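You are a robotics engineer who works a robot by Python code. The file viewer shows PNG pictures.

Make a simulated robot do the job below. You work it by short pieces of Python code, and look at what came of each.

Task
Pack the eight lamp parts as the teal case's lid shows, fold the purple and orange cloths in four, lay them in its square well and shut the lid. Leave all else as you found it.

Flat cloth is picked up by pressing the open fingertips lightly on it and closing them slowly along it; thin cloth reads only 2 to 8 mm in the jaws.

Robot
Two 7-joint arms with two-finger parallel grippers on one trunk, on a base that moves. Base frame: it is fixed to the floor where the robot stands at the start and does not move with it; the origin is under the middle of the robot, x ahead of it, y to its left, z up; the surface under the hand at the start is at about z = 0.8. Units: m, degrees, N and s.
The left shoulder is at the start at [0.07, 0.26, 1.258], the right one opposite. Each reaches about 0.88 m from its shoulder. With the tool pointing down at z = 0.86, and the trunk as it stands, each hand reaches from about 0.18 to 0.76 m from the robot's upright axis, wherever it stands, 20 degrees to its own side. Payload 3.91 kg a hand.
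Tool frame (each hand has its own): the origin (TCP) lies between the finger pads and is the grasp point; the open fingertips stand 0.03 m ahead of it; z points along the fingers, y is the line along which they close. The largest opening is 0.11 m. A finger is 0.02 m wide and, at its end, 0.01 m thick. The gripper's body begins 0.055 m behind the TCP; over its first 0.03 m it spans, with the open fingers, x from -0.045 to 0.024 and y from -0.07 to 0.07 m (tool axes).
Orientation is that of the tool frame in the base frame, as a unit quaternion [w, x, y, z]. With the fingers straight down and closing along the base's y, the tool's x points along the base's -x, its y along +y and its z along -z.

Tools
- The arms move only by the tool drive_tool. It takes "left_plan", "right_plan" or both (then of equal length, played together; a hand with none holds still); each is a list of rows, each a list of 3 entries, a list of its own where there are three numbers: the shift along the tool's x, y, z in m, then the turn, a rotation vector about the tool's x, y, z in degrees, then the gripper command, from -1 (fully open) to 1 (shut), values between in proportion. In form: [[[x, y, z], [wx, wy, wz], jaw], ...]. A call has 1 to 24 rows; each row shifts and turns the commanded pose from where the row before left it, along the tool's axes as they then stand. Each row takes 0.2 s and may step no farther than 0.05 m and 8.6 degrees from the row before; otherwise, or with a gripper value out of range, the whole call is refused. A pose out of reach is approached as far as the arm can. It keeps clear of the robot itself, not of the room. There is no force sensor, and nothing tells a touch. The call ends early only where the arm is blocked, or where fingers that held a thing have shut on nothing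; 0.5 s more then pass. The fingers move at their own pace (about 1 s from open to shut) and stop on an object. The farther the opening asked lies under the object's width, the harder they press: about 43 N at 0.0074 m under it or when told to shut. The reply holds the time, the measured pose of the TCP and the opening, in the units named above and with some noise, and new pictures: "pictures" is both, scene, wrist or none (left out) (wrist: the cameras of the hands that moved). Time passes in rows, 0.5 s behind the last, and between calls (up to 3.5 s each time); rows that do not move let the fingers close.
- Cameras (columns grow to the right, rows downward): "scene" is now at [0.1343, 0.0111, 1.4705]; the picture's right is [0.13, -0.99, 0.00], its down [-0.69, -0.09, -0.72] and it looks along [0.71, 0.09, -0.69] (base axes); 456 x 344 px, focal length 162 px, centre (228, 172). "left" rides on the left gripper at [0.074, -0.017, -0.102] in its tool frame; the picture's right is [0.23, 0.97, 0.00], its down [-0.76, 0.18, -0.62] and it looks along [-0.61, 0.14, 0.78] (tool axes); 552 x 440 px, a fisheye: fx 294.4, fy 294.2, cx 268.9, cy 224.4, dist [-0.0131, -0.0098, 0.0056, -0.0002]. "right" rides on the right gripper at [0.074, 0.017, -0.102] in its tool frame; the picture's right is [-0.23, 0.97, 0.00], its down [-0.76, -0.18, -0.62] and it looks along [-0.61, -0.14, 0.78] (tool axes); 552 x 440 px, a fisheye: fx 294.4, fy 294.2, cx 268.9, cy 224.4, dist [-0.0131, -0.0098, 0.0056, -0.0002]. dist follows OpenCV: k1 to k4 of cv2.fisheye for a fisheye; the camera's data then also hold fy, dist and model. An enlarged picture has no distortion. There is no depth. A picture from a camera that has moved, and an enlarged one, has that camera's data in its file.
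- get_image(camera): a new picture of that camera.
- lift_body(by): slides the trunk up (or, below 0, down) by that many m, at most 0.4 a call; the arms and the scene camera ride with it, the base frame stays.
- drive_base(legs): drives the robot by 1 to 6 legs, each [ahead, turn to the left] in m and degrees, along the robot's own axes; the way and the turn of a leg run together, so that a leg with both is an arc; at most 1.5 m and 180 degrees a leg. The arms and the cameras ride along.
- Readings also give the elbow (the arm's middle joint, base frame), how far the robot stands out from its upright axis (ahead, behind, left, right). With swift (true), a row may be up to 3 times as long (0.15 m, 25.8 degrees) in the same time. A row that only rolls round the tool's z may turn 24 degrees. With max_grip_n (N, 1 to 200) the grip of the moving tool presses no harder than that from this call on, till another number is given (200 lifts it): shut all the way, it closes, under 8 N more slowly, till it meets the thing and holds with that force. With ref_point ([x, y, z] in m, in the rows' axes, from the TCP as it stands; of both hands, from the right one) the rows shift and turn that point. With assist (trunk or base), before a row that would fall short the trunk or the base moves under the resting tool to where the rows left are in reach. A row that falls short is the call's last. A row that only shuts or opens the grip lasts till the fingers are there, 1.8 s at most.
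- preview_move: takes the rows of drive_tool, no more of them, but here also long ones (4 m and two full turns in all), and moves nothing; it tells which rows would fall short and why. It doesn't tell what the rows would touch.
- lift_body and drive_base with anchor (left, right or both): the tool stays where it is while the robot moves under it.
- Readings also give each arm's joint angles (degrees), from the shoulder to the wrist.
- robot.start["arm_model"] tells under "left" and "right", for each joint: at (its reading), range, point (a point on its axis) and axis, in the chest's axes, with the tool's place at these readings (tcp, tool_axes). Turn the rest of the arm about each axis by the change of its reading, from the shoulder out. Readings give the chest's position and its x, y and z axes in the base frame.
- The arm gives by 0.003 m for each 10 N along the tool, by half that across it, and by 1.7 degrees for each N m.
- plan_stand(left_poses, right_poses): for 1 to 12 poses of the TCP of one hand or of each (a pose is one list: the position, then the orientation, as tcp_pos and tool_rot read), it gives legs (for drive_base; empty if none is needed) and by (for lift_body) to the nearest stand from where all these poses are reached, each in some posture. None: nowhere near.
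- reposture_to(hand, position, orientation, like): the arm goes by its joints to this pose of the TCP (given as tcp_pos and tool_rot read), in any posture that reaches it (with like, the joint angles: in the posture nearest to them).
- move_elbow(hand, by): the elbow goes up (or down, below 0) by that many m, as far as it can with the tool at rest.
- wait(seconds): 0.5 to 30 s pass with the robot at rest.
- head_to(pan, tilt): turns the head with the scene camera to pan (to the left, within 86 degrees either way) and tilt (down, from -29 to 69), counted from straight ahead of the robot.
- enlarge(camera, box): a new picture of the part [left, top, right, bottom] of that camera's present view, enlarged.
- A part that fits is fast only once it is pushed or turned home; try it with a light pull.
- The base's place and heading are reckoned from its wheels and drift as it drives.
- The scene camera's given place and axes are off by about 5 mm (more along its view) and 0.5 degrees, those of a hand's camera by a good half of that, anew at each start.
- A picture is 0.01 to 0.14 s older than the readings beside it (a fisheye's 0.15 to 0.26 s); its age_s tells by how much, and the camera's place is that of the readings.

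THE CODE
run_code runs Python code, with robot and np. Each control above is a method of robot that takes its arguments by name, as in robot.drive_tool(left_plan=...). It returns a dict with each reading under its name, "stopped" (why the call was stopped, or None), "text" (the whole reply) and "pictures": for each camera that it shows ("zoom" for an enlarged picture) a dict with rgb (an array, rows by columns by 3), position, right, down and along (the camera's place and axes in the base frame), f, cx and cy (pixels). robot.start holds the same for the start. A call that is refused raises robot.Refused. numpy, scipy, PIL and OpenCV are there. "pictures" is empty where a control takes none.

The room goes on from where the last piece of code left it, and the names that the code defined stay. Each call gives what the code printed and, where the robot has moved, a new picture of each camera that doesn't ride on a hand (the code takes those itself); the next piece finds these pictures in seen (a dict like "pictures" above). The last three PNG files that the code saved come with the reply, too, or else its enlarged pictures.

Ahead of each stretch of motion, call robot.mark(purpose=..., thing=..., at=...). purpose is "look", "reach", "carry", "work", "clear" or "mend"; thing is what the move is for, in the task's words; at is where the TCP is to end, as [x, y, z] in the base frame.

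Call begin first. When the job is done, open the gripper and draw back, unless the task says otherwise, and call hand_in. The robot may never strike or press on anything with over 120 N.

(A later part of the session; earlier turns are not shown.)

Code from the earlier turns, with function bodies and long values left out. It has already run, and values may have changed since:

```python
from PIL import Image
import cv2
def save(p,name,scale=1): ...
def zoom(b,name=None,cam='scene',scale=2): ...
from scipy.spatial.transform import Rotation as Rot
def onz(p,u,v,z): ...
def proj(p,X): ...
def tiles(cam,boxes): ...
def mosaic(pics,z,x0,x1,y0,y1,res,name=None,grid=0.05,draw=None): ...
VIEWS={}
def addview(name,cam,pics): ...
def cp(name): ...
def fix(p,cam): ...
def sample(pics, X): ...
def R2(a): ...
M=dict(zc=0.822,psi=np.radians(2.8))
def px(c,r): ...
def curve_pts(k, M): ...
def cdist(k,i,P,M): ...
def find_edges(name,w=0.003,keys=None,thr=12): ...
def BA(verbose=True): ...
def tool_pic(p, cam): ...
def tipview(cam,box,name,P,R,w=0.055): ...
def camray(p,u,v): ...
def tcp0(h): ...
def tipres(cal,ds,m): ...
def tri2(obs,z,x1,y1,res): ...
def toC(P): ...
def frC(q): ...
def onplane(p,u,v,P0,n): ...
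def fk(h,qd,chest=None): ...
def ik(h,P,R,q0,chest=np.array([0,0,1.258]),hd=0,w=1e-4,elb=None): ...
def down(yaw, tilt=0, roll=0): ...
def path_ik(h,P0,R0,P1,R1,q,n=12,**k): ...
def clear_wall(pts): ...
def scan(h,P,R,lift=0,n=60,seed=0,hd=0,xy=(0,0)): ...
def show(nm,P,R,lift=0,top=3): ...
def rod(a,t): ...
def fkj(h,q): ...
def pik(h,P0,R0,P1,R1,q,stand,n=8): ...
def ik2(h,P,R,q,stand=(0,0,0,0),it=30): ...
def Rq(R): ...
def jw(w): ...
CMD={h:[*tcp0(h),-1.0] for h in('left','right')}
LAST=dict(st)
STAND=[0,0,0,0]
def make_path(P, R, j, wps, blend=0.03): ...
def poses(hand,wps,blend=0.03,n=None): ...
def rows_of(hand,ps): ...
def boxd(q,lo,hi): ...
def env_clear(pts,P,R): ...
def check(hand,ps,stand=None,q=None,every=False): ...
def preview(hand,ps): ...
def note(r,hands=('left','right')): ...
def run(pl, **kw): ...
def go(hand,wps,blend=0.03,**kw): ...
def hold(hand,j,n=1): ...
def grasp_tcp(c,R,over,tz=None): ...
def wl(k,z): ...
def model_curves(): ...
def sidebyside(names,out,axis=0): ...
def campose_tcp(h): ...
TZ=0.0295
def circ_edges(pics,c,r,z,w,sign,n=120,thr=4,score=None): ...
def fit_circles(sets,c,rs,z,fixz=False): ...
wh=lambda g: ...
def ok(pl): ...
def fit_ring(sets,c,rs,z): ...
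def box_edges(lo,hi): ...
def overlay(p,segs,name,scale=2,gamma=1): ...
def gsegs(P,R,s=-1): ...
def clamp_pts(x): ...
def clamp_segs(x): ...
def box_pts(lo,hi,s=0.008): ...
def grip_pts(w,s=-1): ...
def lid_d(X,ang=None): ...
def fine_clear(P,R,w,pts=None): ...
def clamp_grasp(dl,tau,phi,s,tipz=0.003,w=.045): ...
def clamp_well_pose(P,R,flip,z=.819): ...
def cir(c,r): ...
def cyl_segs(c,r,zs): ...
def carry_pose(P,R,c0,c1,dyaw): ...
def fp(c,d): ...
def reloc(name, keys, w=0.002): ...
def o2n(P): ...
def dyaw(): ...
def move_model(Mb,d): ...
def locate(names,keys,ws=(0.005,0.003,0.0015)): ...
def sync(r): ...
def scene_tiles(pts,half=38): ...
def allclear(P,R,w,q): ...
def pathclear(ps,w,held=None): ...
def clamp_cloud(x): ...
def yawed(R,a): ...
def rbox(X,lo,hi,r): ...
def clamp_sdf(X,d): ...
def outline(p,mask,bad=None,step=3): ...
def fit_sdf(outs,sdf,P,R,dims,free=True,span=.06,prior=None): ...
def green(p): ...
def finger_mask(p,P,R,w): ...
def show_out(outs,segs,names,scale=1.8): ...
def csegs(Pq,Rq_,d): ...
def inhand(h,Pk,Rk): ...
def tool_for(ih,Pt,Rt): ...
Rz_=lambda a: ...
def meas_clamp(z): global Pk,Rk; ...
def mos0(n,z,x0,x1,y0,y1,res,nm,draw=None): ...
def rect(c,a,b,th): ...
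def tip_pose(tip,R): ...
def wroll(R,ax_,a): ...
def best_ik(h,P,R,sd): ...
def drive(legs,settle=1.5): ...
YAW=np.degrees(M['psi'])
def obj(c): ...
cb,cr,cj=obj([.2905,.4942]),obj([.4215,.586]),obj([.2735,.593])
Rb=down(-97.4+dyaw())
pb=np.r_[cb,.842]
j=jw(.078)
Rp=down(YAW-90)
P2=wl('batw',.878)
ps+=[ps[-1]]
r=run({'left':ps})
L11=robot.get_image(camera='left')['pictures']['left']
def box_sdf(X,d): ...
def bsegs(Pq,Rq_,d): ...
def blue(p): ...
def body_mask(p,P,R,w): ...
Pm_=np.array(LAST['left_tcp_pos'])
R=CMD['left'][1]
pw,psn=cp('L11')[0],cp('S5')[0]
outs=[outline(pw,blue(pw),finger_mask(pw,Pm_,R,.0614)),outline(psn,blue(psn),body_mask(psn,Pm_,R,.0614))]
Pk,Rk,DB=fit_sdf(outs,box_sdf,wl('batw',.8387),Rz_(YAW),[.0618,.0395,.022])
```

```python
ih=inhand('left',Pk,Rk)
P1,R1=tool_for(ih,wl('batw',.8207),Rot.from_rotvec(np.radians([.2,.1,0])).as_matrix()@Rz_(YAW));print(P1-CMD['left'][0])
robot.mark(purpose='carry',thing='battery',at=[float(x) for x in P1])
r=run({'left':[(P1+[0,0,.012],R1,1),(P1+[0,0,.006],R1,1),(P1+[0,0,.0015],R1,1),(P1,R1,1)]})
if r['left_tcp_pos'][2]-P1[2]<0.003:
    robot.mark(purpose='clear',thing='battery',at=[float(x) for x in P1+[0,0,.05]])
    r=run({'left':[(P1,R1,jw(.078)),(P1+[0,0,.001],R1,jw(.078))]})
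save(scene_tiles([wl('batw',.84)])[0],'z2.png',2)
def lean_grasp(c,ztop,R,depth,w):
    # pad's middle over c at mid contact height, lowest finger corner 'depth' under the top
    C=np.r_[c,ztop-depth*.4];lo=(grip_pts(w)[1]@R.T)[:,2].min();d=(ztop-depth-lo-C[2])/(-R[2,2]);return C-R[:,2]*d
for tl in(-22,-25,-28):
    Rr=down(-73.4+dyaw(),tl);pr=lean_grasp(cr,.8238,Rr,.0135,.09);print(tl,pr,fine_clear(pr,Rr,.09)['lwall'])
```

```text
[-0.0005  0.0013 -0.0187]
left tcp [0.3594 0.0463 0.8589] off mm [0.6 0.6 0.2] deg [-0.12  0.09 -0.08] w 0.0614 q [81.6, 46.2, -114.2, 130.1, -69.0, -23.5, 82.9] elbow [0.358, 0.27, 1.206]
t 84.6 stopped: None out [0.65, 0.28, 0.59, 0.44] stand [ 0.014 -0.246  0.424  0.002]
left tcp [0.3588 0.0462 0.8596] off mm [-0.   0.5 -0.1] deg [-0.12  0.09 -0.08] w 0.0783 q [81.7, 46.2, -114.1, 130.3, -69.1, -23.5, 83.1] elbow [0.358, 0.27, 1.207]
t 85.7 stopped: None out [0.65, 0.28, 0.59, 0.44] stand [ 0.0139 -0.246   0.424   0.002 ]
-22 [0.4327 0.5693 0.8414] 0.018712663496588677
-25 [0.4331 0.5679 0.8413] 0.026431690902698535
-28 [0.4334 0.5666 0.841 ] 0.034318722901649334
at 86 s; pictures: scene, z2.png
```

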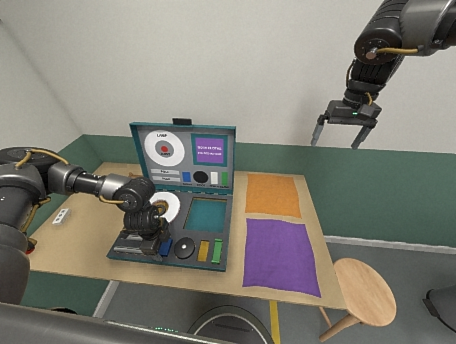

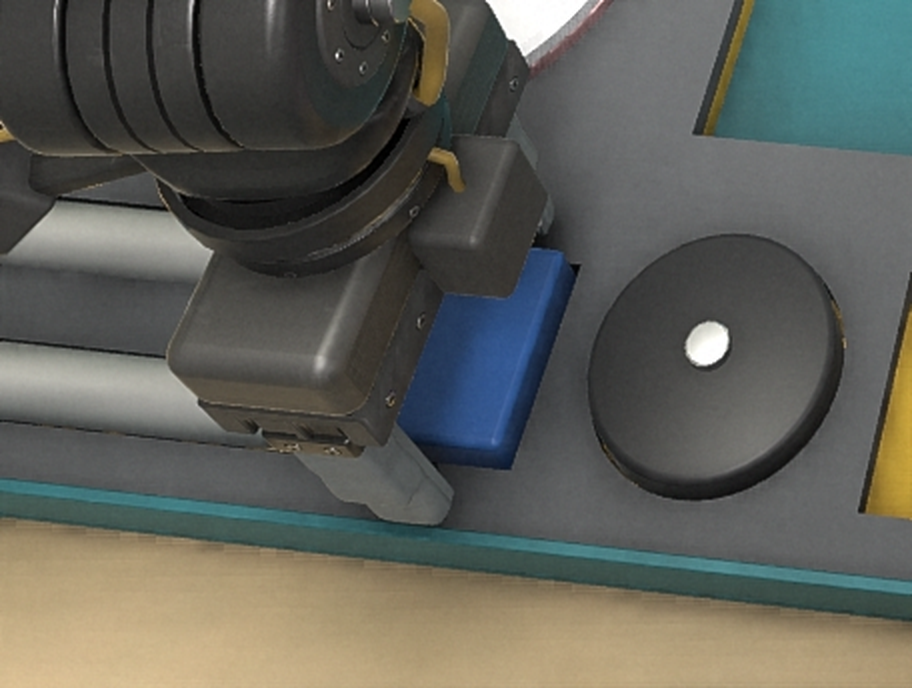

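```python
Rr=down(-73.4+dyaw(),-25);pr=lean_grasp(cr,.8238,Rr,.0135,.09);j=jw(.09);P,R=CMD['left'][:2]
ps=poses('left',[(P+[0.001,0.003,.045],R,jw(.078),.022),([.42,.40,.915],Rr,j,.048),(pr-Rr[:,2]*.055,Rr,j,.045),(pr,Rr,j,.015)],blend=.025);check('left',ps);pathclear(ps,.09);ok({'left':ps})
robot.mark(purpose='reach',thing='remote',at=[float(x) for x in pr])
r=run({'left':ps});r=run({'left':hold('left',1)},max_grip_n=20)
assert .068<r['left_grip_width']<.077 and not r['stopped']
save(robot.get_image(camera='left')['pictures']['left'],'l2.png',1.5)
ih=inhand('left',np.r_[cr,.802],Rz_(16.6+dyaw()))
wps=[(pr+[0.003,-.02,.055],Rr,1,.02),(*tool_for(ih,[.43,.36,.875],Rz_(12)),1,.048),(*tool_for(ih,wl('remw',.872)+[0,.012,0],Rz_(YAW)),1,.048),(*tool_for(ih,wl('remw',.839),Rz_(YAW)),1,.016)]
ps=poses('left',wps,blend=.022);ps+=[ps[-1]];check('left',ps);ok({'left':ps})
robot.mark(purpose='carry',thing='remote',at=[float(x) for x in ps[-1][0]-[0,0,.018]])
r=run({'left':ps})
L12=robot.get_image(camera='left')['pictures']['left'];save(L12,'l1.png',2)
addview('S5','scene',scene_tiles([wl('remw',.84)]));save(VIEWS['S5']['pics'][0],'z2.png',2)
```

```text
left 18 rows; ikerr 0.0001 q [  74.   55. -126.   29.  -54.   10.    5.] elbow [0.305 0.31  1.177] {'lid': 0.171, 'lwall': 0.019, 'bwall': 0.295, 'table': 0.044}
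18 rows [  74.   55. -126.   29.  -54.   10.    5.] {'lid': 0.183, 'bwall': 0.309, 'lwall': 0.026, 'rack': 0.161, 'tip': 0.008, 'wlid': 0.2, 'wwall': 0.3, 'e': -0.0}
left tcp [0.434  0.5686 0.8413] off mm [0.9 0.7 0. ] deg [ 0.01 -0.11 -0.1 ] w 0.0904 q [73.2, 54.4, -123.8, 28.1, -55.0, 9.3, 3.3] elbow [0.305, 0.309, 1.175]
t 89.6 stopped: None out [0.65, 0.28, 0.85, 0.44] stand [ 0.0142 -0.2458  0.424   0.0028]
left tcp [0.4339 0.5682 0.8415] off mm [0.8 0.3 0.2] deg [ 0.01 -0.11 -0.1 ] w 0.073 q [73.2, 54.4, -123.8, 28.1, -55.1, 9.3, 3.3] elbow [0.306, 0.309, 1.175]
t 91.2 stopped: None out [0.65, 0.28, 0.85, 0.44] stand [ 0.0139 -0.246   0.424   0.0028]
left 21 rows; ikerr 0.0001 q [  90.   -6. -123.  113.  -81.   -0.  120.] elbow [ 0.456 -0.045  1.243] {'lid': 0.15, 'lwall': 0.022, 'bwall': 0.292, 'table': 0.053}
left tcp [ 0.3709 -0.1147  0.8777] off mm [-0.1 -0.2 -0.6] deg [ 0.24 -0.09  0.01] w 0.073 q [94.3, -8.8, -129.1, 114.0, -73.1, 1.7, 121.1] elbow [0.453, -0.065, 1.269]
t 95.6 stopped: None out [0.65, 0.28, 0.32, 0.44] stand [ 0.0139 -0.2466  0.424   0.0022]
at 96 s; pictures: scene, l2.png, l1.png, z2.png
```

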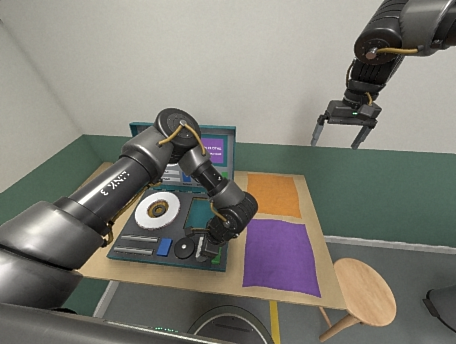

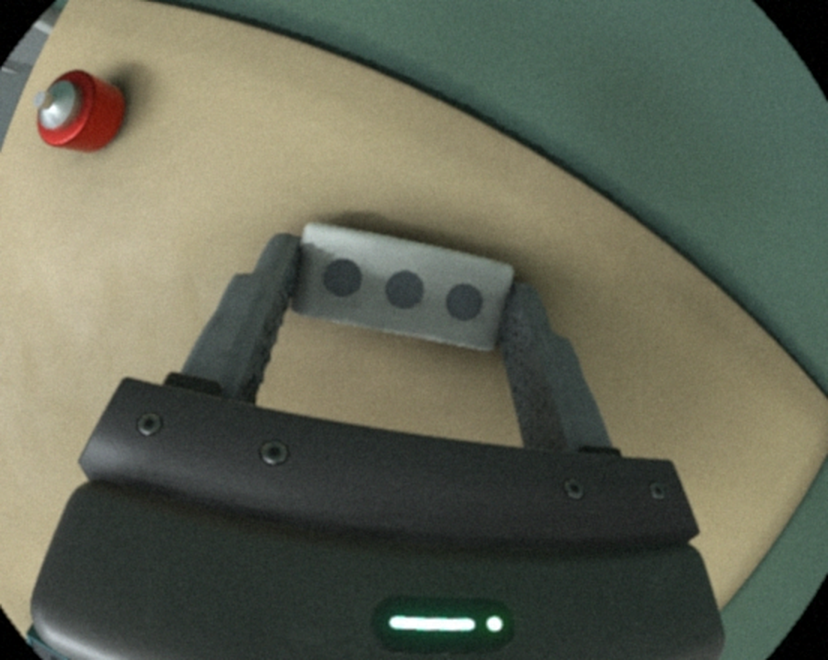

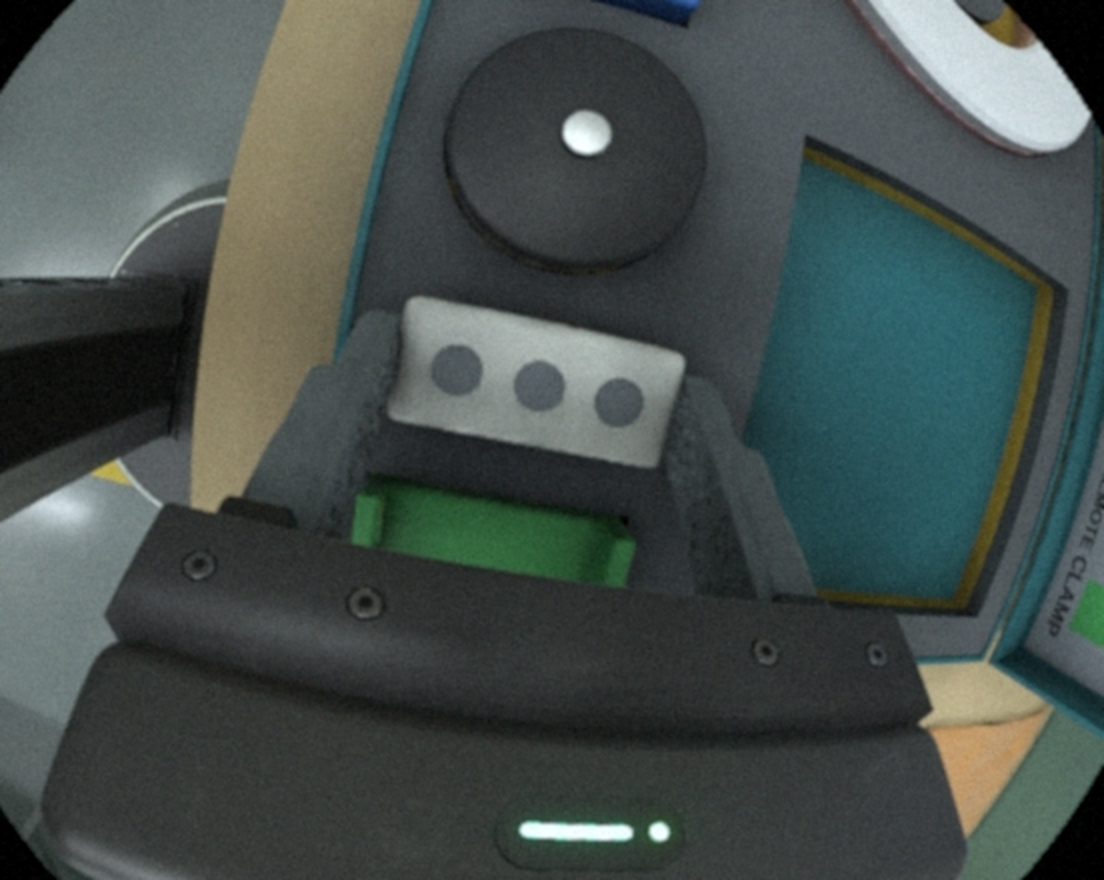

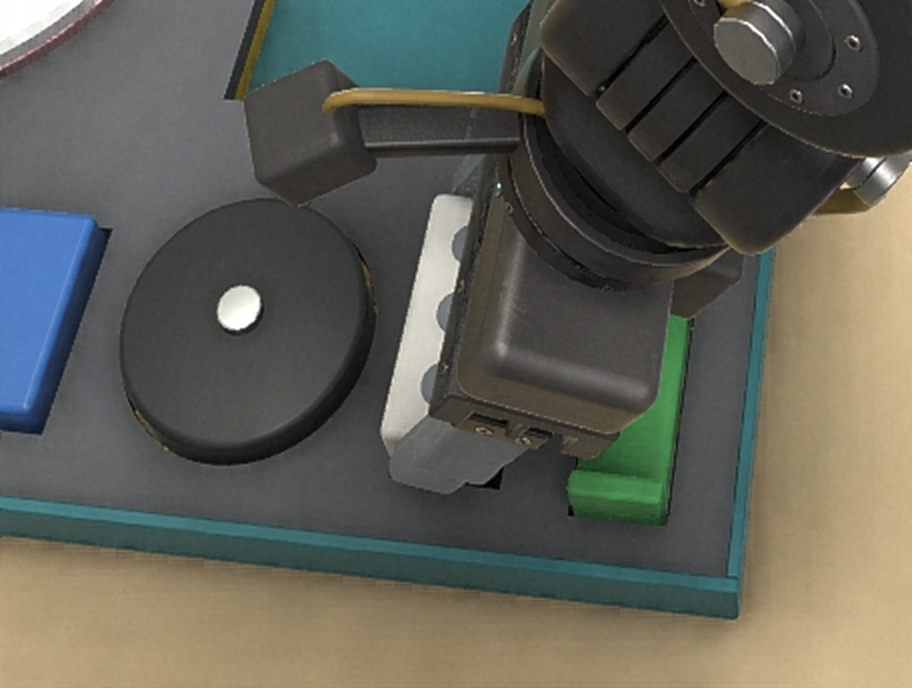

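```python
addview('L12','left',tiles('left',[(180,110,360,280),(360,50,545,230),(380,200,545,320),(200,0,380,150)]))
reloc('L12',['sq','batw','clw'],0.003);reloc('S5',['batw','sq','clw'],0.002)
pw=cp('L12')[0];g=cv2.GaussianBlur(pw['rgb'],(0,0),1.5).astype(float).mean(2)
def blobs(mask,amin,amax):
    n,lab,stt,cen=cv2.connectedComponentsWithStats(mask.astype(np.uint8));return [cen[i]+.5 for i in range(1,n) if amin<stt[i,4]<amax and stt[i,4]>.65*stt[i,2]*stt[i,3]]
bl=sorted(blobs(g<112,1500,9000),key=lambda c:c[0]);print(bl)
for z in(.8595,.861,.8625):
    B_=np.array([onz(pw,u,v,z) for u,v in bl]);print(z,'spacing',np.linalg.norm(np.diff(B_,axis=0),axis=1),'off mm',(B_.mean(0)-wl('remw',0))[:2]*1e3,'yaw',np.degrees(np.arctan2(*(B_[-1]-B_[0])[1::-1]))-YAW)
segs=bsegs(wl('remw',.839),Rz_(YAW),[.0733,.031,.022])
overlay(pw,segs,'a1',scale=1.8);overlay(cp('S5')[0],segs,'a2')
```

```text
L12 59 shift mm [0.11 0.98 0.8 ] [ 0.03 -0.07  0.01] med 0.23
S5 25 shift mm [ 0.06  0.22 -0.07] [ 0.01 -0.04  0.01] med 0.15
[array([156.997 , 259.8763]), array([273.4596, 287.3243]), array([389.0633, 307.1712])]
0.8595 spacing [0.0212 0.0217] off mm [0.6033 0.2019] yaw -0.07775274951364342
0.861 spacing [0.021  0.0214] off mm [0.4046 0.3727] yaw -0.07775274951363764
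0.8625 spacing [0.0208 0.0212] off mm [0.206  0.5435] yaw -0.07775274951364786
at 96 s; pictures: a1.png, a2.png
```

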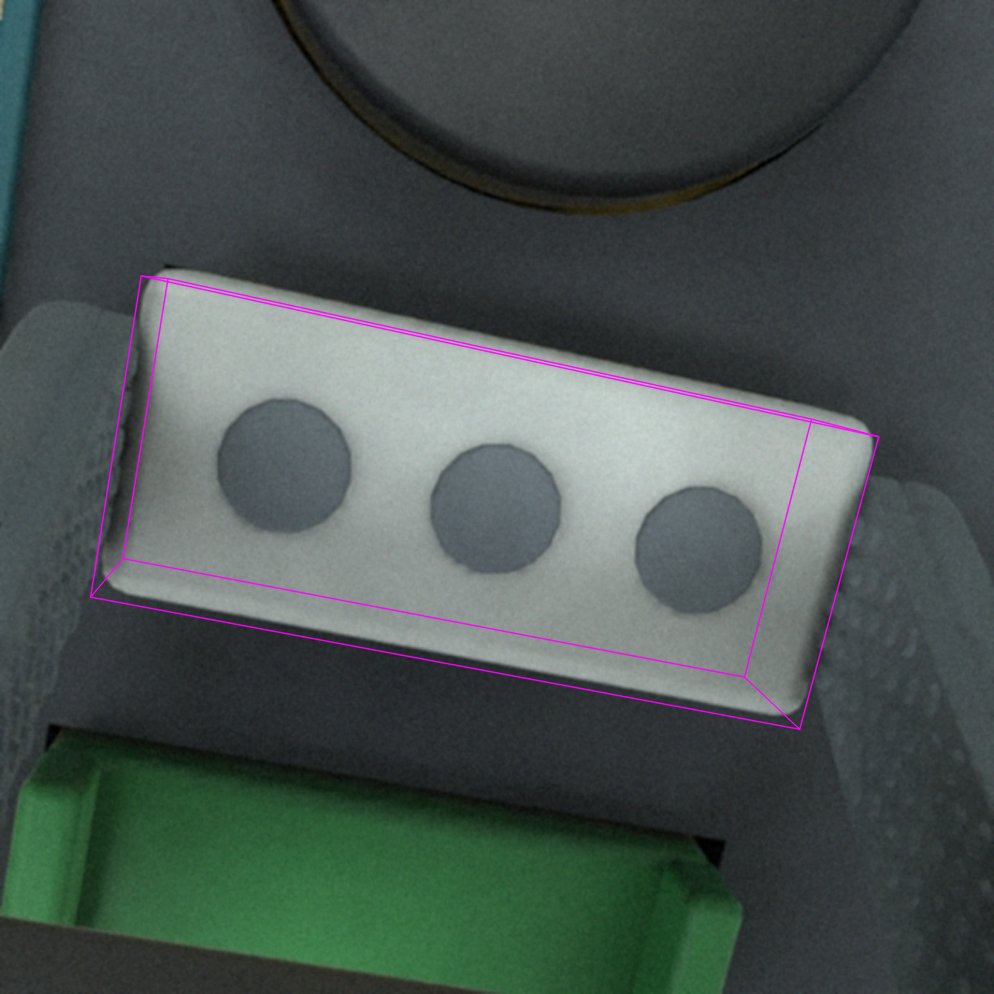

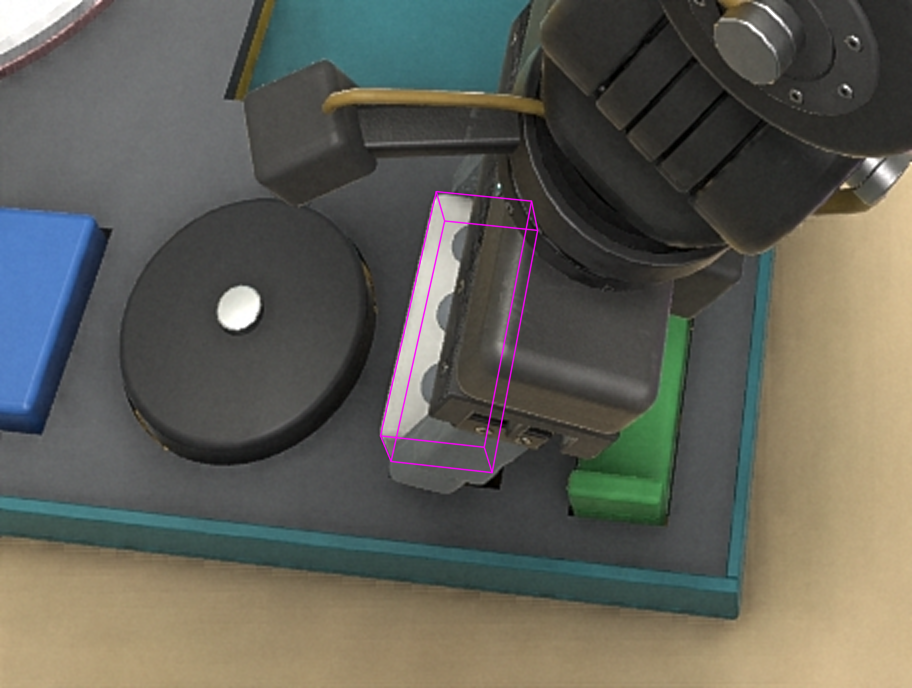

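```python
P,R1=CMD['left'][:2];P1=P+[-.0002,-.0006,-.0176]
robot.mark(purpose='carry',thing='remote',at=[float(x) for x in P1])
r=run({'left':[(P1+[0,0,.012],R1,1),(P1+[0,0,.006],R1,1),(P1+[0,0,.0015],R1,1),(P1,R1,1)]})
if r['left_tcp_pos'][2]-P1[2]<0.003:
    robot.mark(purpose='clear',thing='remote',at=[float(x) for x in P1+[0,0,.05]])
    r=run({'left':[(P1,R1,jw(.09)),(P1+[0,0,.001],R1,jw(.09))]})
save(scene_tiles([wl('remw',.84)])[0],'z2.png',2)
for yw,tl in((-90,-30),(-80,-30),(-85,-33)):
    Rj=down(yw,tl);pj=lean_grasp(cj,.827,Rj,.016,.05);print(yw,tl,pj,fine_clear(pj,Rj,.05)['lwall'],best_ik('left',pj,Rj,STAND)[:2])
```

```text
left tcp [ 0.3714 -0.115   0.8605] off mm [ 0.6  0.1 -0.2] deg [ 0.16 -0.01  0.03] w 0.073 q [92.0, -9.2, -130.5, 111.7, -72.8, 0.2, 120.0] elbow [0.453, -0.067, 1.253]
t 96.7 stopped: None out [0.65, 0.28, 0.32, 0.44] stand [ 0.014  -0.2463  0.424   0.0022]
left tcp [ 0.371  -0.1154  0.8612] off mm [ 0.2 -0.3 -0.5] deg [ 0.16 -0.01  0.03] w 0.09 q [92.1, -9.3, -130.4, 111.8, -72.8, 0.3, 120.1] elbow [0.453, -0.067, 1.254]
t 97.8 stopped: None out [0.65, 0.28, 0.32, 0.44] stand [ 0.014  -0.2462  0.424   0.0022]
-90 -30 [0.2822 0.5747 0.8415] 0.022143106659420042 (np.float64(1.4723654223004094e-05), array([  78.3826,   87.419 , -122.3908,   76.7989,  -42.7057,  -21.1255,
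         -7.901 ]))
-80 -30 [0.2843 0.5749 0.8415] 0.023708984796678878 (np.float64(3.6353870453110506e-05), array([  87.9687,   82.7678, -134.2267,   73.1186,  -47.583 ,  -18.03  ,
          5.1131]))
-85 -33 [0.2834 0.5735 0.8412] 0.03174525631347297 (np.float64(2.6990526639537437e-05), array([  88.5274,   84.3763, -135.2941,   76.88  ,  -44.6578,  -23.6136,
          1.2236]))
at 98 s; pictures: scene, z2.png
```

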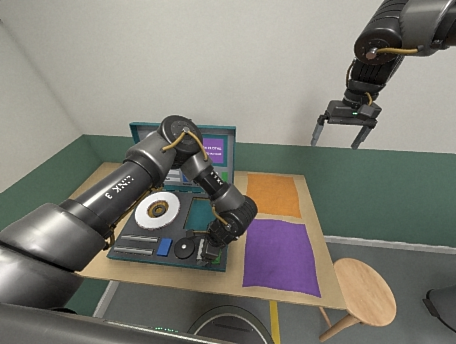

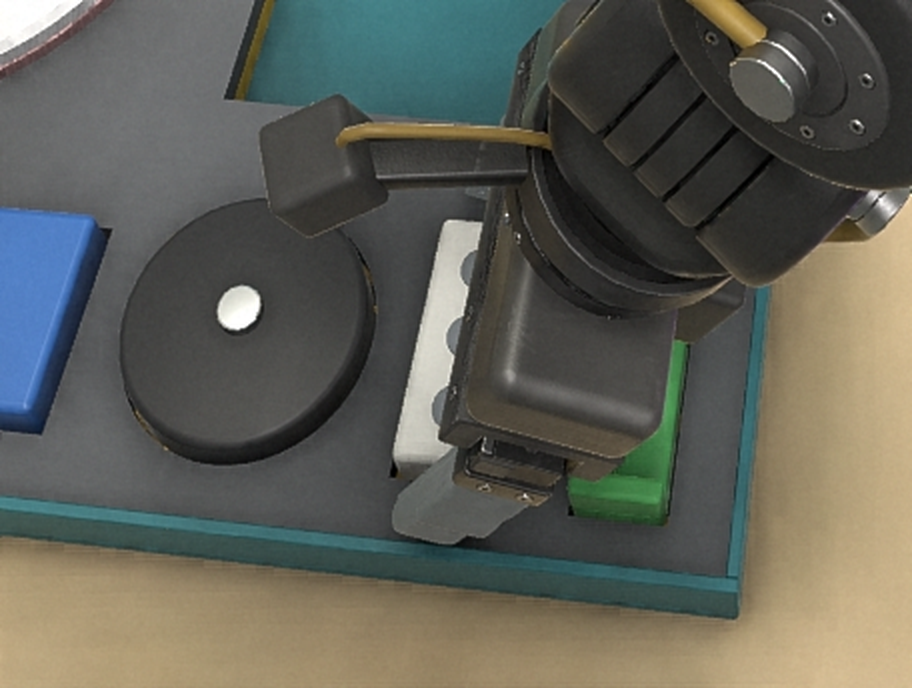

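```python
Rj=down(-83,-31);pj=lean_grasp(cj,.827,Rj,.0165,.05);j=jw(.05);P,R=CMD['left'][:2]
ps=poses('left',[(P+[0.0,0.0,.05],R,jw(.09),.022),([.35,.25,.92],Rj,j,.048),(pj-Rj[:,2]*.062,Rj,j,.045),(pj,Rj,j,.015)],blend=.025);check('left',ps);pathclear(ps,.05);ok({'left':ps})
robot.mark(purpose='reach',thing='joint',at=[float(x) for x in pj])
r=run({'left':ps});r=run({'left':hold('left',1)},max_grip_n=22)
save(robot.get_image(camera='left')['pictures']['left'],'l2.png',1.5)
assert .026<r['left_grip_width']<.034 and not r['stopped']
ih=inhand('left',np.r_[cj,.802],np.eye(3))
wps=[(pj+[0.005,-.022,.06],Rj,1,.02),(*tool_for(ih,wl('bin',.875)+[-.008,.012,0],np.eye(3)),1,.048),(*tool_for(ih,wl('bin',.838),np.eye(3)),1,.016)]
ps=poses('left',wps,blend=.022);ps+=[ps[-1]];check('left',ps);ok({'left':ps})
robot.mark(purpose='carry',thing='joint',at=[float(x) for x in ps[-1][0]-[0,0,.017]])
r=run({'left':ps})
L13=robot.get_image(camera='left')['pictures']['left'];save(L13,'l1.png',2)
addview('S5','scene',scene_tiles([wl('bin',.84),wl('sq',.83)]));save(VIEWS['S5']['pics'][0],'z2.png',2)
```

```text
left 22 rows; ikerr 0.0001 q [  96.   83. -145.   75.  -44.  -19.    4.] elbow [0.148 0.388 1.242] {'lid': 0.215, 'lwall': 0.02, 'bwall': 0.295, 'table': 0.037}
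22 rows [  96.   83. -145.   75.  -44.  -19.    4.] {'lid': 0.231, 'bwall': 0.417, 'lwall': 0.026, 'rack': 0.26, 'tip': 0.008, 'wlid': 0.26, 'wwall': 0.371, 'e': -0.0}
left tcp [0.2842 0.5748 0.8411] off mm [0.5 0.3 0.2] deg [ 0.25 -0.06 -0.04] w 0.0499 q [80.6, 84.5, -124.9, 74.8, -47.0, -21.5, 1.1] elbow [0.137, 0.389, 1.232]
t 102.7 stopped: None out [0.65, 0.28, 0.85, 0.44] stand [ 0.0138 -0.2459  0.424   0.0018]
left tcp [0.2847 0.5755 0.841 ] off mm [1.  1.  0.1] deg [ 0.17  0.01 -0.01] w 0.0304 q [80.5, 84.4, -125.0, 74.5, -47.0, -21.3, 1.0] elbow [0.137, 0.389, 1.232]
t 104.1 stopped: None out [0.65, 0.28, 0.85, 0.44] stand [ 0.0138 -0.246   0.424   0.0018]
left 18 rows; ikerr 0.0001 q [  93.   23. -131.   90.  -80.   -7.   75.] elbow [0.438 0.146 1.255] {'lid': 0.063, 'lwall': 0.023, 'bwall': 0.243, 'table': 0.046}
left tcp [0.5176 0.1328 0.8768] off mm [ 0.4  0.8 -0.1] deg [ 0.14 -0.01  0.06] w 0.0304 q [94.0, 22.1, -134.7, 90.8, -76.9, -5.0, 75.5] elbow [0.44, 0.139, 1.264]
t 108.1 stopped: None out [0.65, 0.28, 0.46, 0.44] stand [ 0.0139 -0.2457  0.4183  0.0025]
at 108 s; pictures: scene, l2.png, l1.png, z2.png
```

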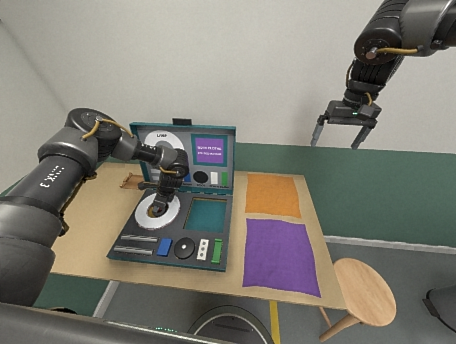

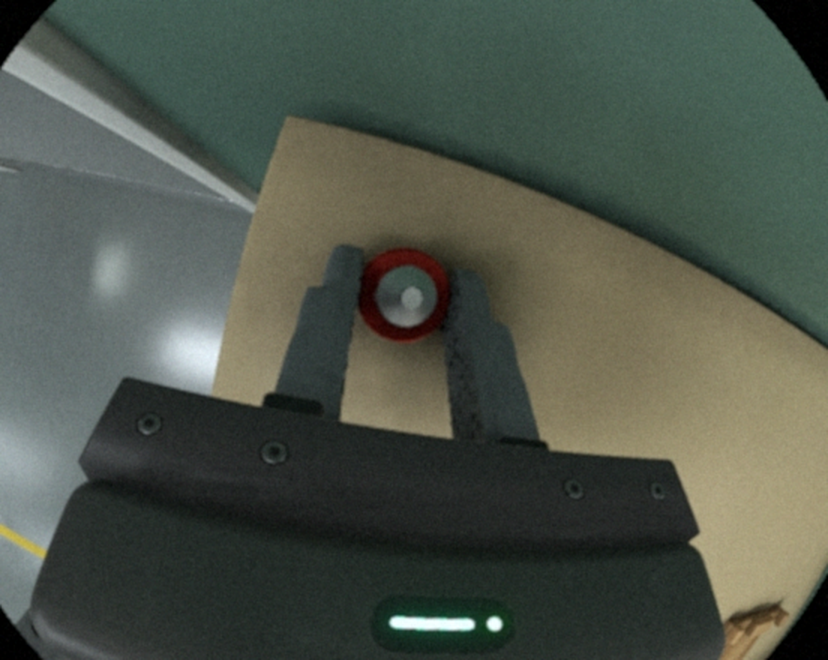

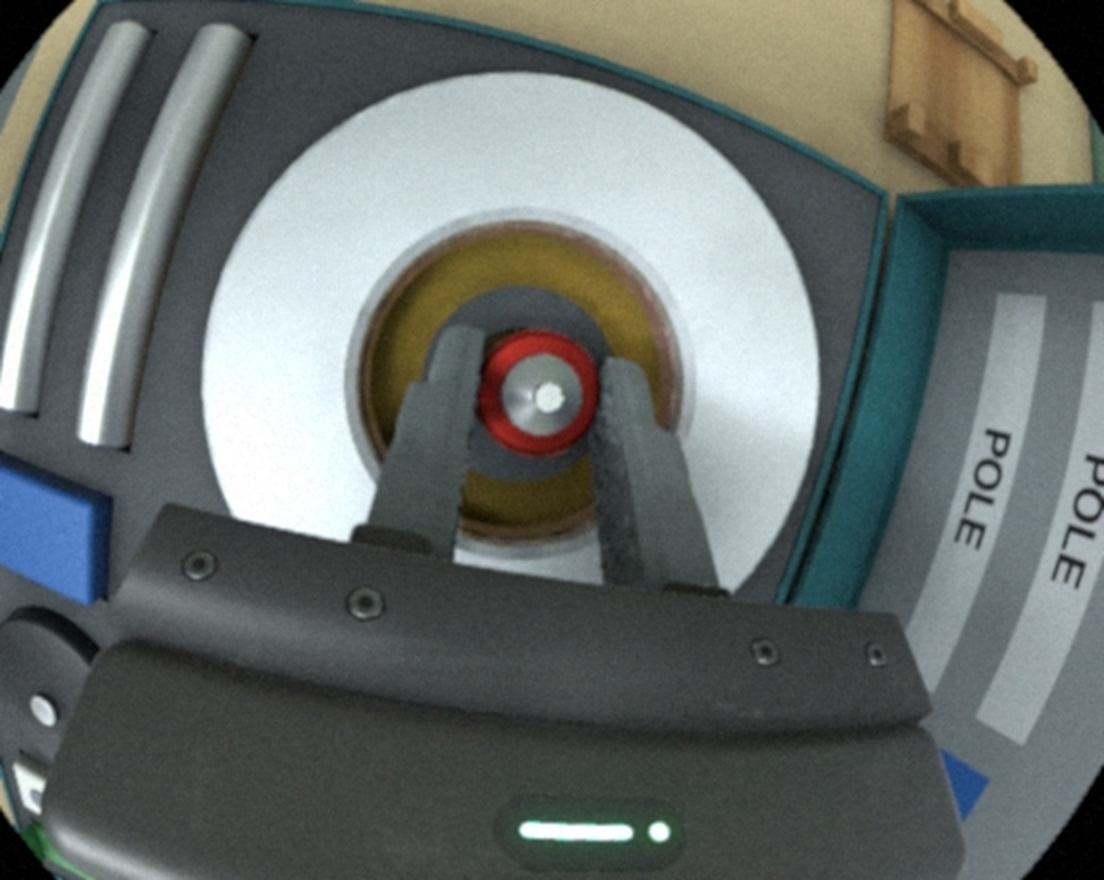

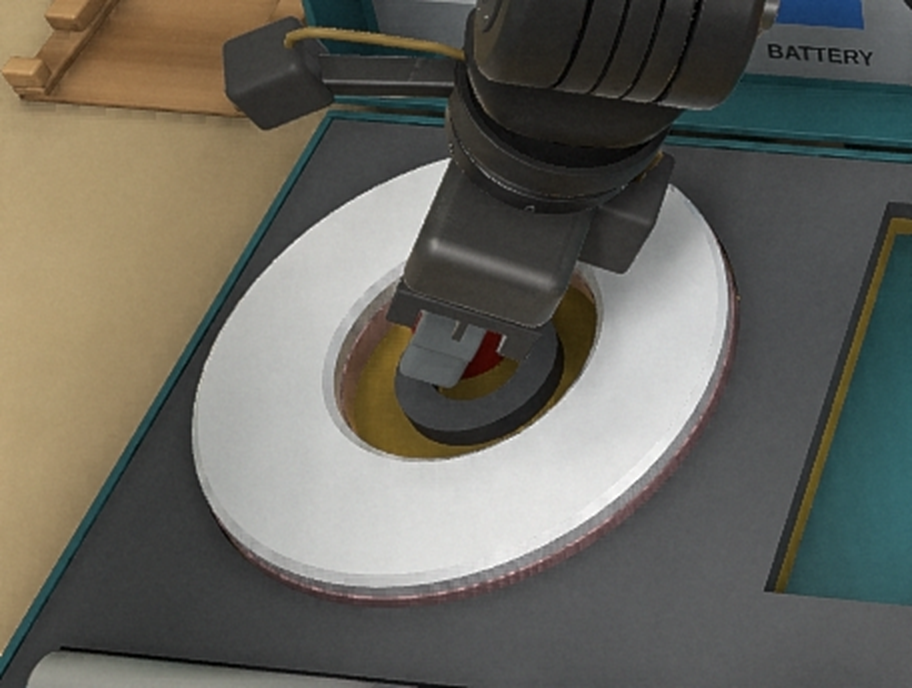

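```python
addview('L13','left',tiles('left',[(200,130,330,260),(0,150,100,310),(50,0,150,120)]))
reloc('L13',['bout','p1','p2'],0.003)
pw=cp('L13')[0];c=wl('bin',0)[:2]
overlay(pw,cyl_segs(c,.0155,[.838,.8615])+cyl_segs(c,.003,[.8795])+cyl_segs(c,M['bout_r'],[M['zc']])+cyl_segs(c,M['bin_r'],[M['zc']]),'a1',gamma=.7,scale=1.8)
```

```text
L13 53 shift mm [0.78 0.04 0.15] [-0.03  0.01  0.05] med 0.22
at 108 s; pictures: a1.png
```

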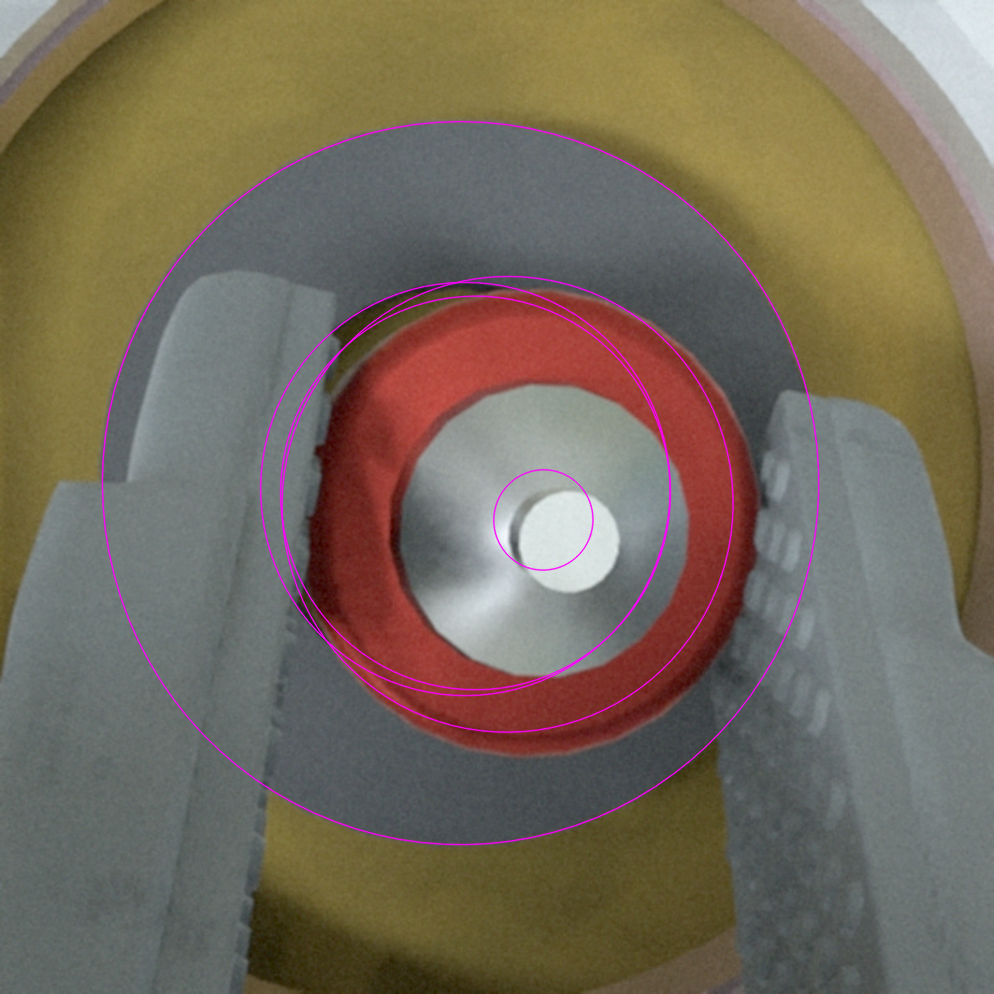

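```python
o1=onz(pw,569/1.8,541/1.8,.8795)[:2]-c;o2=onz(pw,527/1.8,522/1.8,.8615)[:2]-c;print(o1,o2)
P,R1=CMD['left'][:2];P1=P+np.r_[-(o1+o2)/2,-.0172]
robot.mark(purpose='carry',thing='joint',at=[float(x) for x in P1])
r=run({'left':[(P1+[0,0,.013],R1,1),(P1+[0,0,.007],R1,1),(P1+[0,0,.002],R1,1),(P1,R1,1)]})
if r['left_tcp_pos'][2]-P1[2]<0.003:
    robot.mark(purpose='clear',thing='joint',at=[float(x) for x in P1+[0,0,.05]])
    r=run({'left':[(P1,R1,jw(.045)),(P1+[0,0,.001],R1,jw(.045))]})
p=fix(zoom([200,130,330,260],cam='left'),'left')
overlay(p,cyl_segs(c,.0155,[.8435])+cyl_segs(c,.003,[.861])+cyl_segs(c,M['bout_r'],[M['zc']]),'a1',gamma=.7,scale=1.2)
def cloth_view(name,x0=.24,x1=.88,y0=-.62,y1=-.17,z=.804,res=.0007,draw=None,pts=None):
    addview('SC','scene',scene_tiles(pts or[[x,y,.8] for x in(.33,.48,.72) for y in(-.29,-.48)],36))
    return mosaic(cp('SC'),z,x0,x1,y0,y1,res,name,draw=draw)
cloth_view('m_s');
```

```text
[ 0.0019 -0.0007] [ 0.0014 -0.0006]
left tcp [0.5155 0.1334 0.8593] off mm [-0.1  0.8 -0.4] deg [ 0.17  0.01 -0.01] w 0.0304 q [91.8, 21.8, -135.0, 89.1, -75.8, -6.1, 75.2] elbow [0.441, 0.137, 1.25]
t 109.1 stopped: None out [0.65, 0.28, 0.46, 0.44] stand [ 0.0141 -0.246   0.424   0.0025]
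left tcp [0.5161 0.1334 0.8603] off mm [ 0.5  0.8 -0.4] deg [ 0.17  0.01 -0.01] w 0.0453 q [91.9, 21.8, -135.0, 89.1, -75.8, -6.1, 75.1] elbow [0.441, 0.137, 1.251]
t 110.2 stopped: None out [0.65, 0.28, 0.46, 0.44] stand [ 0.014  -0.2461  0.424   0.0025]
at 110 s; pictures: scene, a1.png, m_s.png
```

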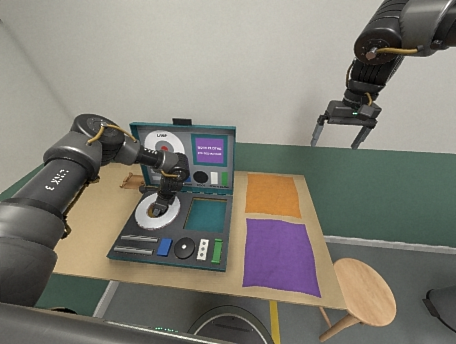

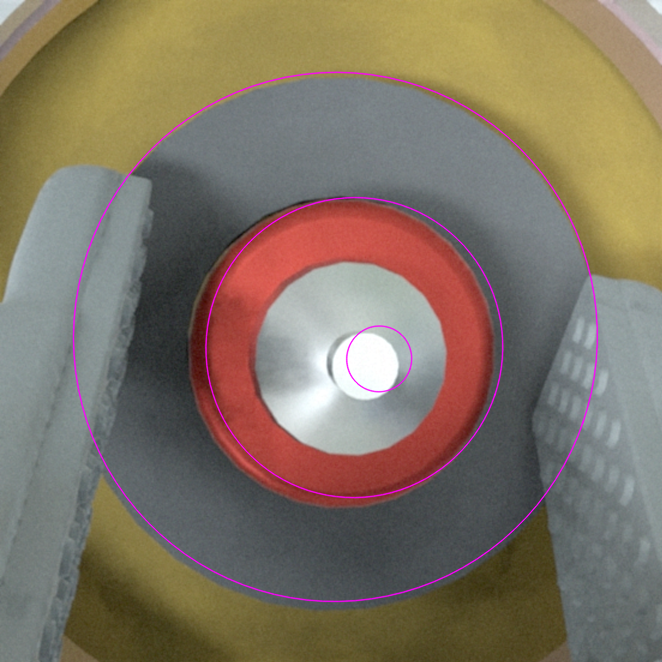

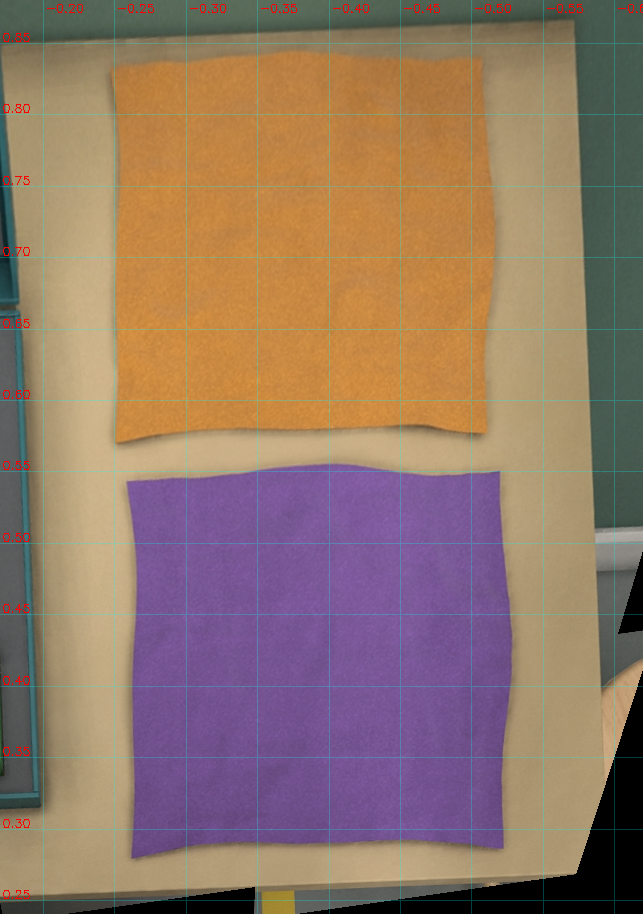

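```python
ZT=.802
def tipP(tip,R): return np.array(tip,float)-R[:,2]*TZ
RL0,RR0=down(-89),down(91)
pinL=np.array([.281+.026,-.262-.014,ZT]);pinR=np.array([.287+.026,-.522+.014,ZT])
P,R=CMD['left'][:2];j=jw(.036)
wl_=[(P+[0,-.008,.055],R,jw(.045),.022),([.42,-.1,.94],down(-87,-10),j,.048),(tipP(pinL+[0,0,.05],RL0),RL0,j,.045),(tipP(pinL+[0,0,.012],RL0),RL0,j,.018)]
wr_=[([.45,-.505,1.03],down(50),j,.048),(tipP(pinR+[0,0,.06],RR0),RR0,j,.045),(tipP(pinR+[0,0,.012],RR0),RR0,j,.018)]
n=max(len(poses('left',wl_,.025)),len(poses('right',wr_,.025)))
pl={'left':poses('left',wl_,.025,n),'right':poses('right',wr_,.025,n)}
qs={h:check(h,pl[h]) for h in pl}
print(robot.preview_move(**{h+'_plan':rows_of(h,pl[h]) for h in pl})['text'])
for roll in(20,30,40):
    pl2={}
    for h,pin,R0 in(('left',pinL,RL0),('right',pinR,RR0)):
        pl2[h]=[(tipP(pin+[.09*(1-np.cos(a)),0,.008+.08*np.sin(a)],wroll(R0,[0,1,0],roll*a/np.pi)),wroll(R0,[0,1,0],roll*a/np.pi),1) for a in np.linspace(0,np.pi,9)]
        check(h,pl2[h],q=qs[h])
    print(roll,robot.preview_move(**{h+'_plan':rows_of(h,pl[h][1::2]+pl2[h]) for h in pl})['text'])
```

```text
left 16 rows; ikerr 0.0000 q [  82.  -14. -116.  110.  -70.  -16.  124.] elbow [ 0.437 -0.101  1.194] {'lid': 0.063, 'lwall': 0.425, 'bwall': 0.245, 'table': 0.067}
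right 16 rows; ikerr 0.0003 q [  93.   28. -145.  136.  -45.  -34.   92.] elbow [ 0.429 -0.667  1.251] {'lid': 0.284, 'lwall': 1.076, 'bwall': 0.203, 'table': 0.068}
every row is in reach
left 9 rows; ikerr 0.0001 q [  83.  -17. -124.   51.  -67.   33.   71.] elbow [ 0.433 -0.116  1.197] {'lid': 0.097, 'lwall': 0.589, 'bwall': 0.234, 'table': 0.038}
right 9 rows; ikerr 0.0000 q [  95.   18. -144.   84.  -46.   28.   65.] elbow [ 0.452 -0.604  1.267] {'lid': 0.286, 'lwall': 1.098, 'bwall': 0.237, 'table': 0.038}
20 every row is in reach
left 9 rows; ikerr 0.0074 q [  85.  -21. -145.   47.  -47.   58.   81.] elbow [ 0.426 -0.135  1.204] {'lid': 0.074, 'lwall': 0.589, 'bwall': 0.204, 'table': 0.021}
right 9 rows; ikerr 0.0000 q [  91.   13. -145.   70.  -53.   43.   56.] elbow [ 0.459 -0.572  1.24 ] {'lid': 0.266, 'lwall': 1.085, 'bwall': 0.202, 'table': 0.021}
30 every row is in reach
left 9 rows; ikerr 0.0280 q [  81.  -21. -145.   40.  -52.   66.   74.] elbow [ 0.422 -0.135  1.183] {'lid': 0.051, 'lwall': 0.589, 'bwall': 0.192, 'table': 0.003}
right 9 rows; ikerr 0.0032 q [  79.    3. -145.   39.  -82.   58.   24.] elbow [ 0.453 -0.508  1.166] {'lid': 0.221, 'lwall': 1.057, 'bwall': 0.171, 'table': 0.003}
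40 left hand would fall short: row 16, 17 (row 16: joint 2, 3 at its end (1 is at the shoulder); short by 0.006 m and 1.0 degrees; the last pose is in reach with the trunk moved by -0.2 m; with assist the robot looks for a place from which the rows are in reach)
at 110 s; pictures: scene
```

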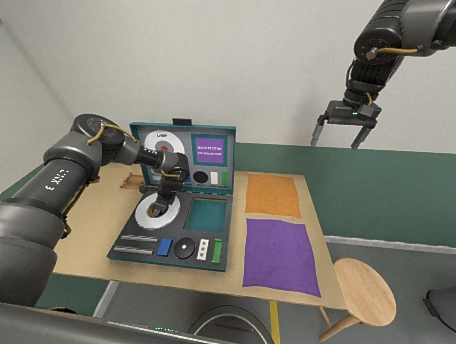

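```python
def both(wl_,wr_,blend=.025):
    n=max(len(poses('left',wl_,blend)),len(poses('right',wr_,blend)))
    return {'left':poses('left',wl_,blend,n),'right':poses('right',wr_,blend,n)}
for h,pin,R0 in(('left',pinL,RL0),('right',pinR,RR0)):
    pl[h]=pl[h]+[(tipP(pin+[0,0,dz],R0),R0,j) for dz in(.006,.002,.0005,.0005)]
ok(pl)
robot.mark(purpose='reach',thing='purple cloth',at=[float(x) for x in tipP(pinL,RL0)])
r=run(pl)
def tipshots(tag='',box={'left':[150,90,390,300],'right':[150,90,390,300]},hands=('left','right'),scale=1.3):
    ims=[cv2.resize(zoom(box[h],cam=h)['rgb'],None,fx=scale,fy=scale,interpolation=cv2.INTER_CUBIC) for h in hands]
    Image.fromarray(np.concatenate(ims,1)).save('tips%s.png'%tag)
tipshots();print(campose_tcp('left'),campose_tcp('right'))
```

```text
left tcp [ 0.3067 -0.2755  0.8316] off mm [-0.3  0.5 -0.4] deg [ 0.16  0.   -0.11] w 0.0363 q [81.3, -14.6, -119.0, 109.2, -67.1, -16.6, 123.1] elbow [0.436, -0.104, 1.192]
right tcp [ 0.3121 -0.5081  0.8319] off mm [-0.9 -0.1 -0.1] deg [-0.24 -0.08 -0.19] w 0.0356 q [80.2, 37.0, -125.5, 135.0, -63.9, -34.1, 92.1] elbow [0.397, -0.711, 1.189]
t 114.5 stopped: None out [0.49, 0.28, 0.33, 0.55] stand [ 0.0139 -0.2462  0.424   0.0027]
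[ 0.3073 -0.2755  0.8323] [ 0.3116 -0.5067  0.8332]
at 115 s; pictures: scene, tips.png
```

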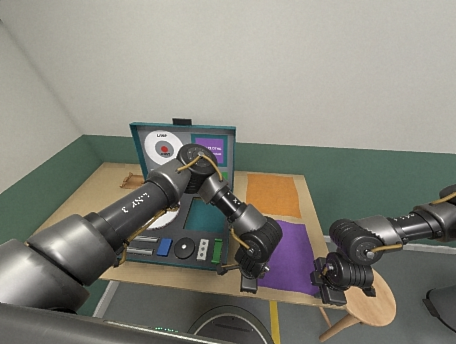

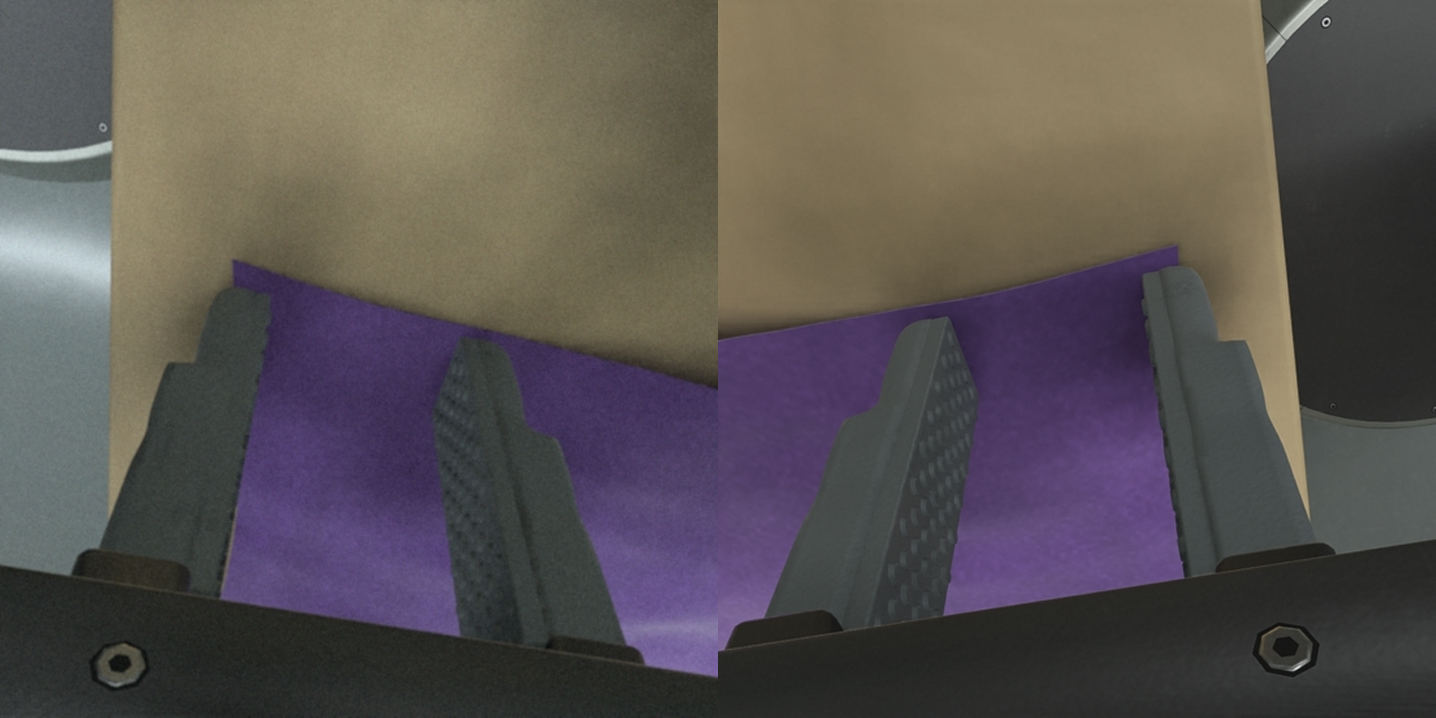

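```python
def shift(hs,d,j=None,n=2): return {h:[(CMD[h][0]+np.array(d)*min(1,(i+1)/max(1,n-1)),CMD[h][1],CMD[h][2] if j is None else j) for i in range(n)] for h in hs}
r=run(shift(('left','right'),[0,0,-.003]));print(campose_tcp('left'),campose_tcp('right'));tipshots()
```

```text
left tcp [ 0.3066 -0.2756  0.8313] off mm [-0.4  0.4  2.3] deg [ 0.   -0.16 -0.11] w 0.0363 q [81.2, -14.6, -119.1, 109.0, -67.1, -16.6, 122.9] elbow [0.435, -0.104, 1.191]
right tcp [ 0.312  -0.5081  0.8312] off mm [-1.  -0.1  2.2] deg [-0.24 -0.08 -0.11] w 0.0356 q [80.0, 37.1, -125.4, 134.7, -63.8, -34.2, 91.6] elbow [0.396, -0.7121, 1.188]
t 115.0 stopped: None out [0.49, 0.28, 0.33, 0.55] stand [ 0.0129 -0.2458  0.424   0.0031]
[ 0.307  -0.2756  0.8319] [ 0.3115 -0.5067  0.8325]
at 115 s; pictures: scene, tips.png
```

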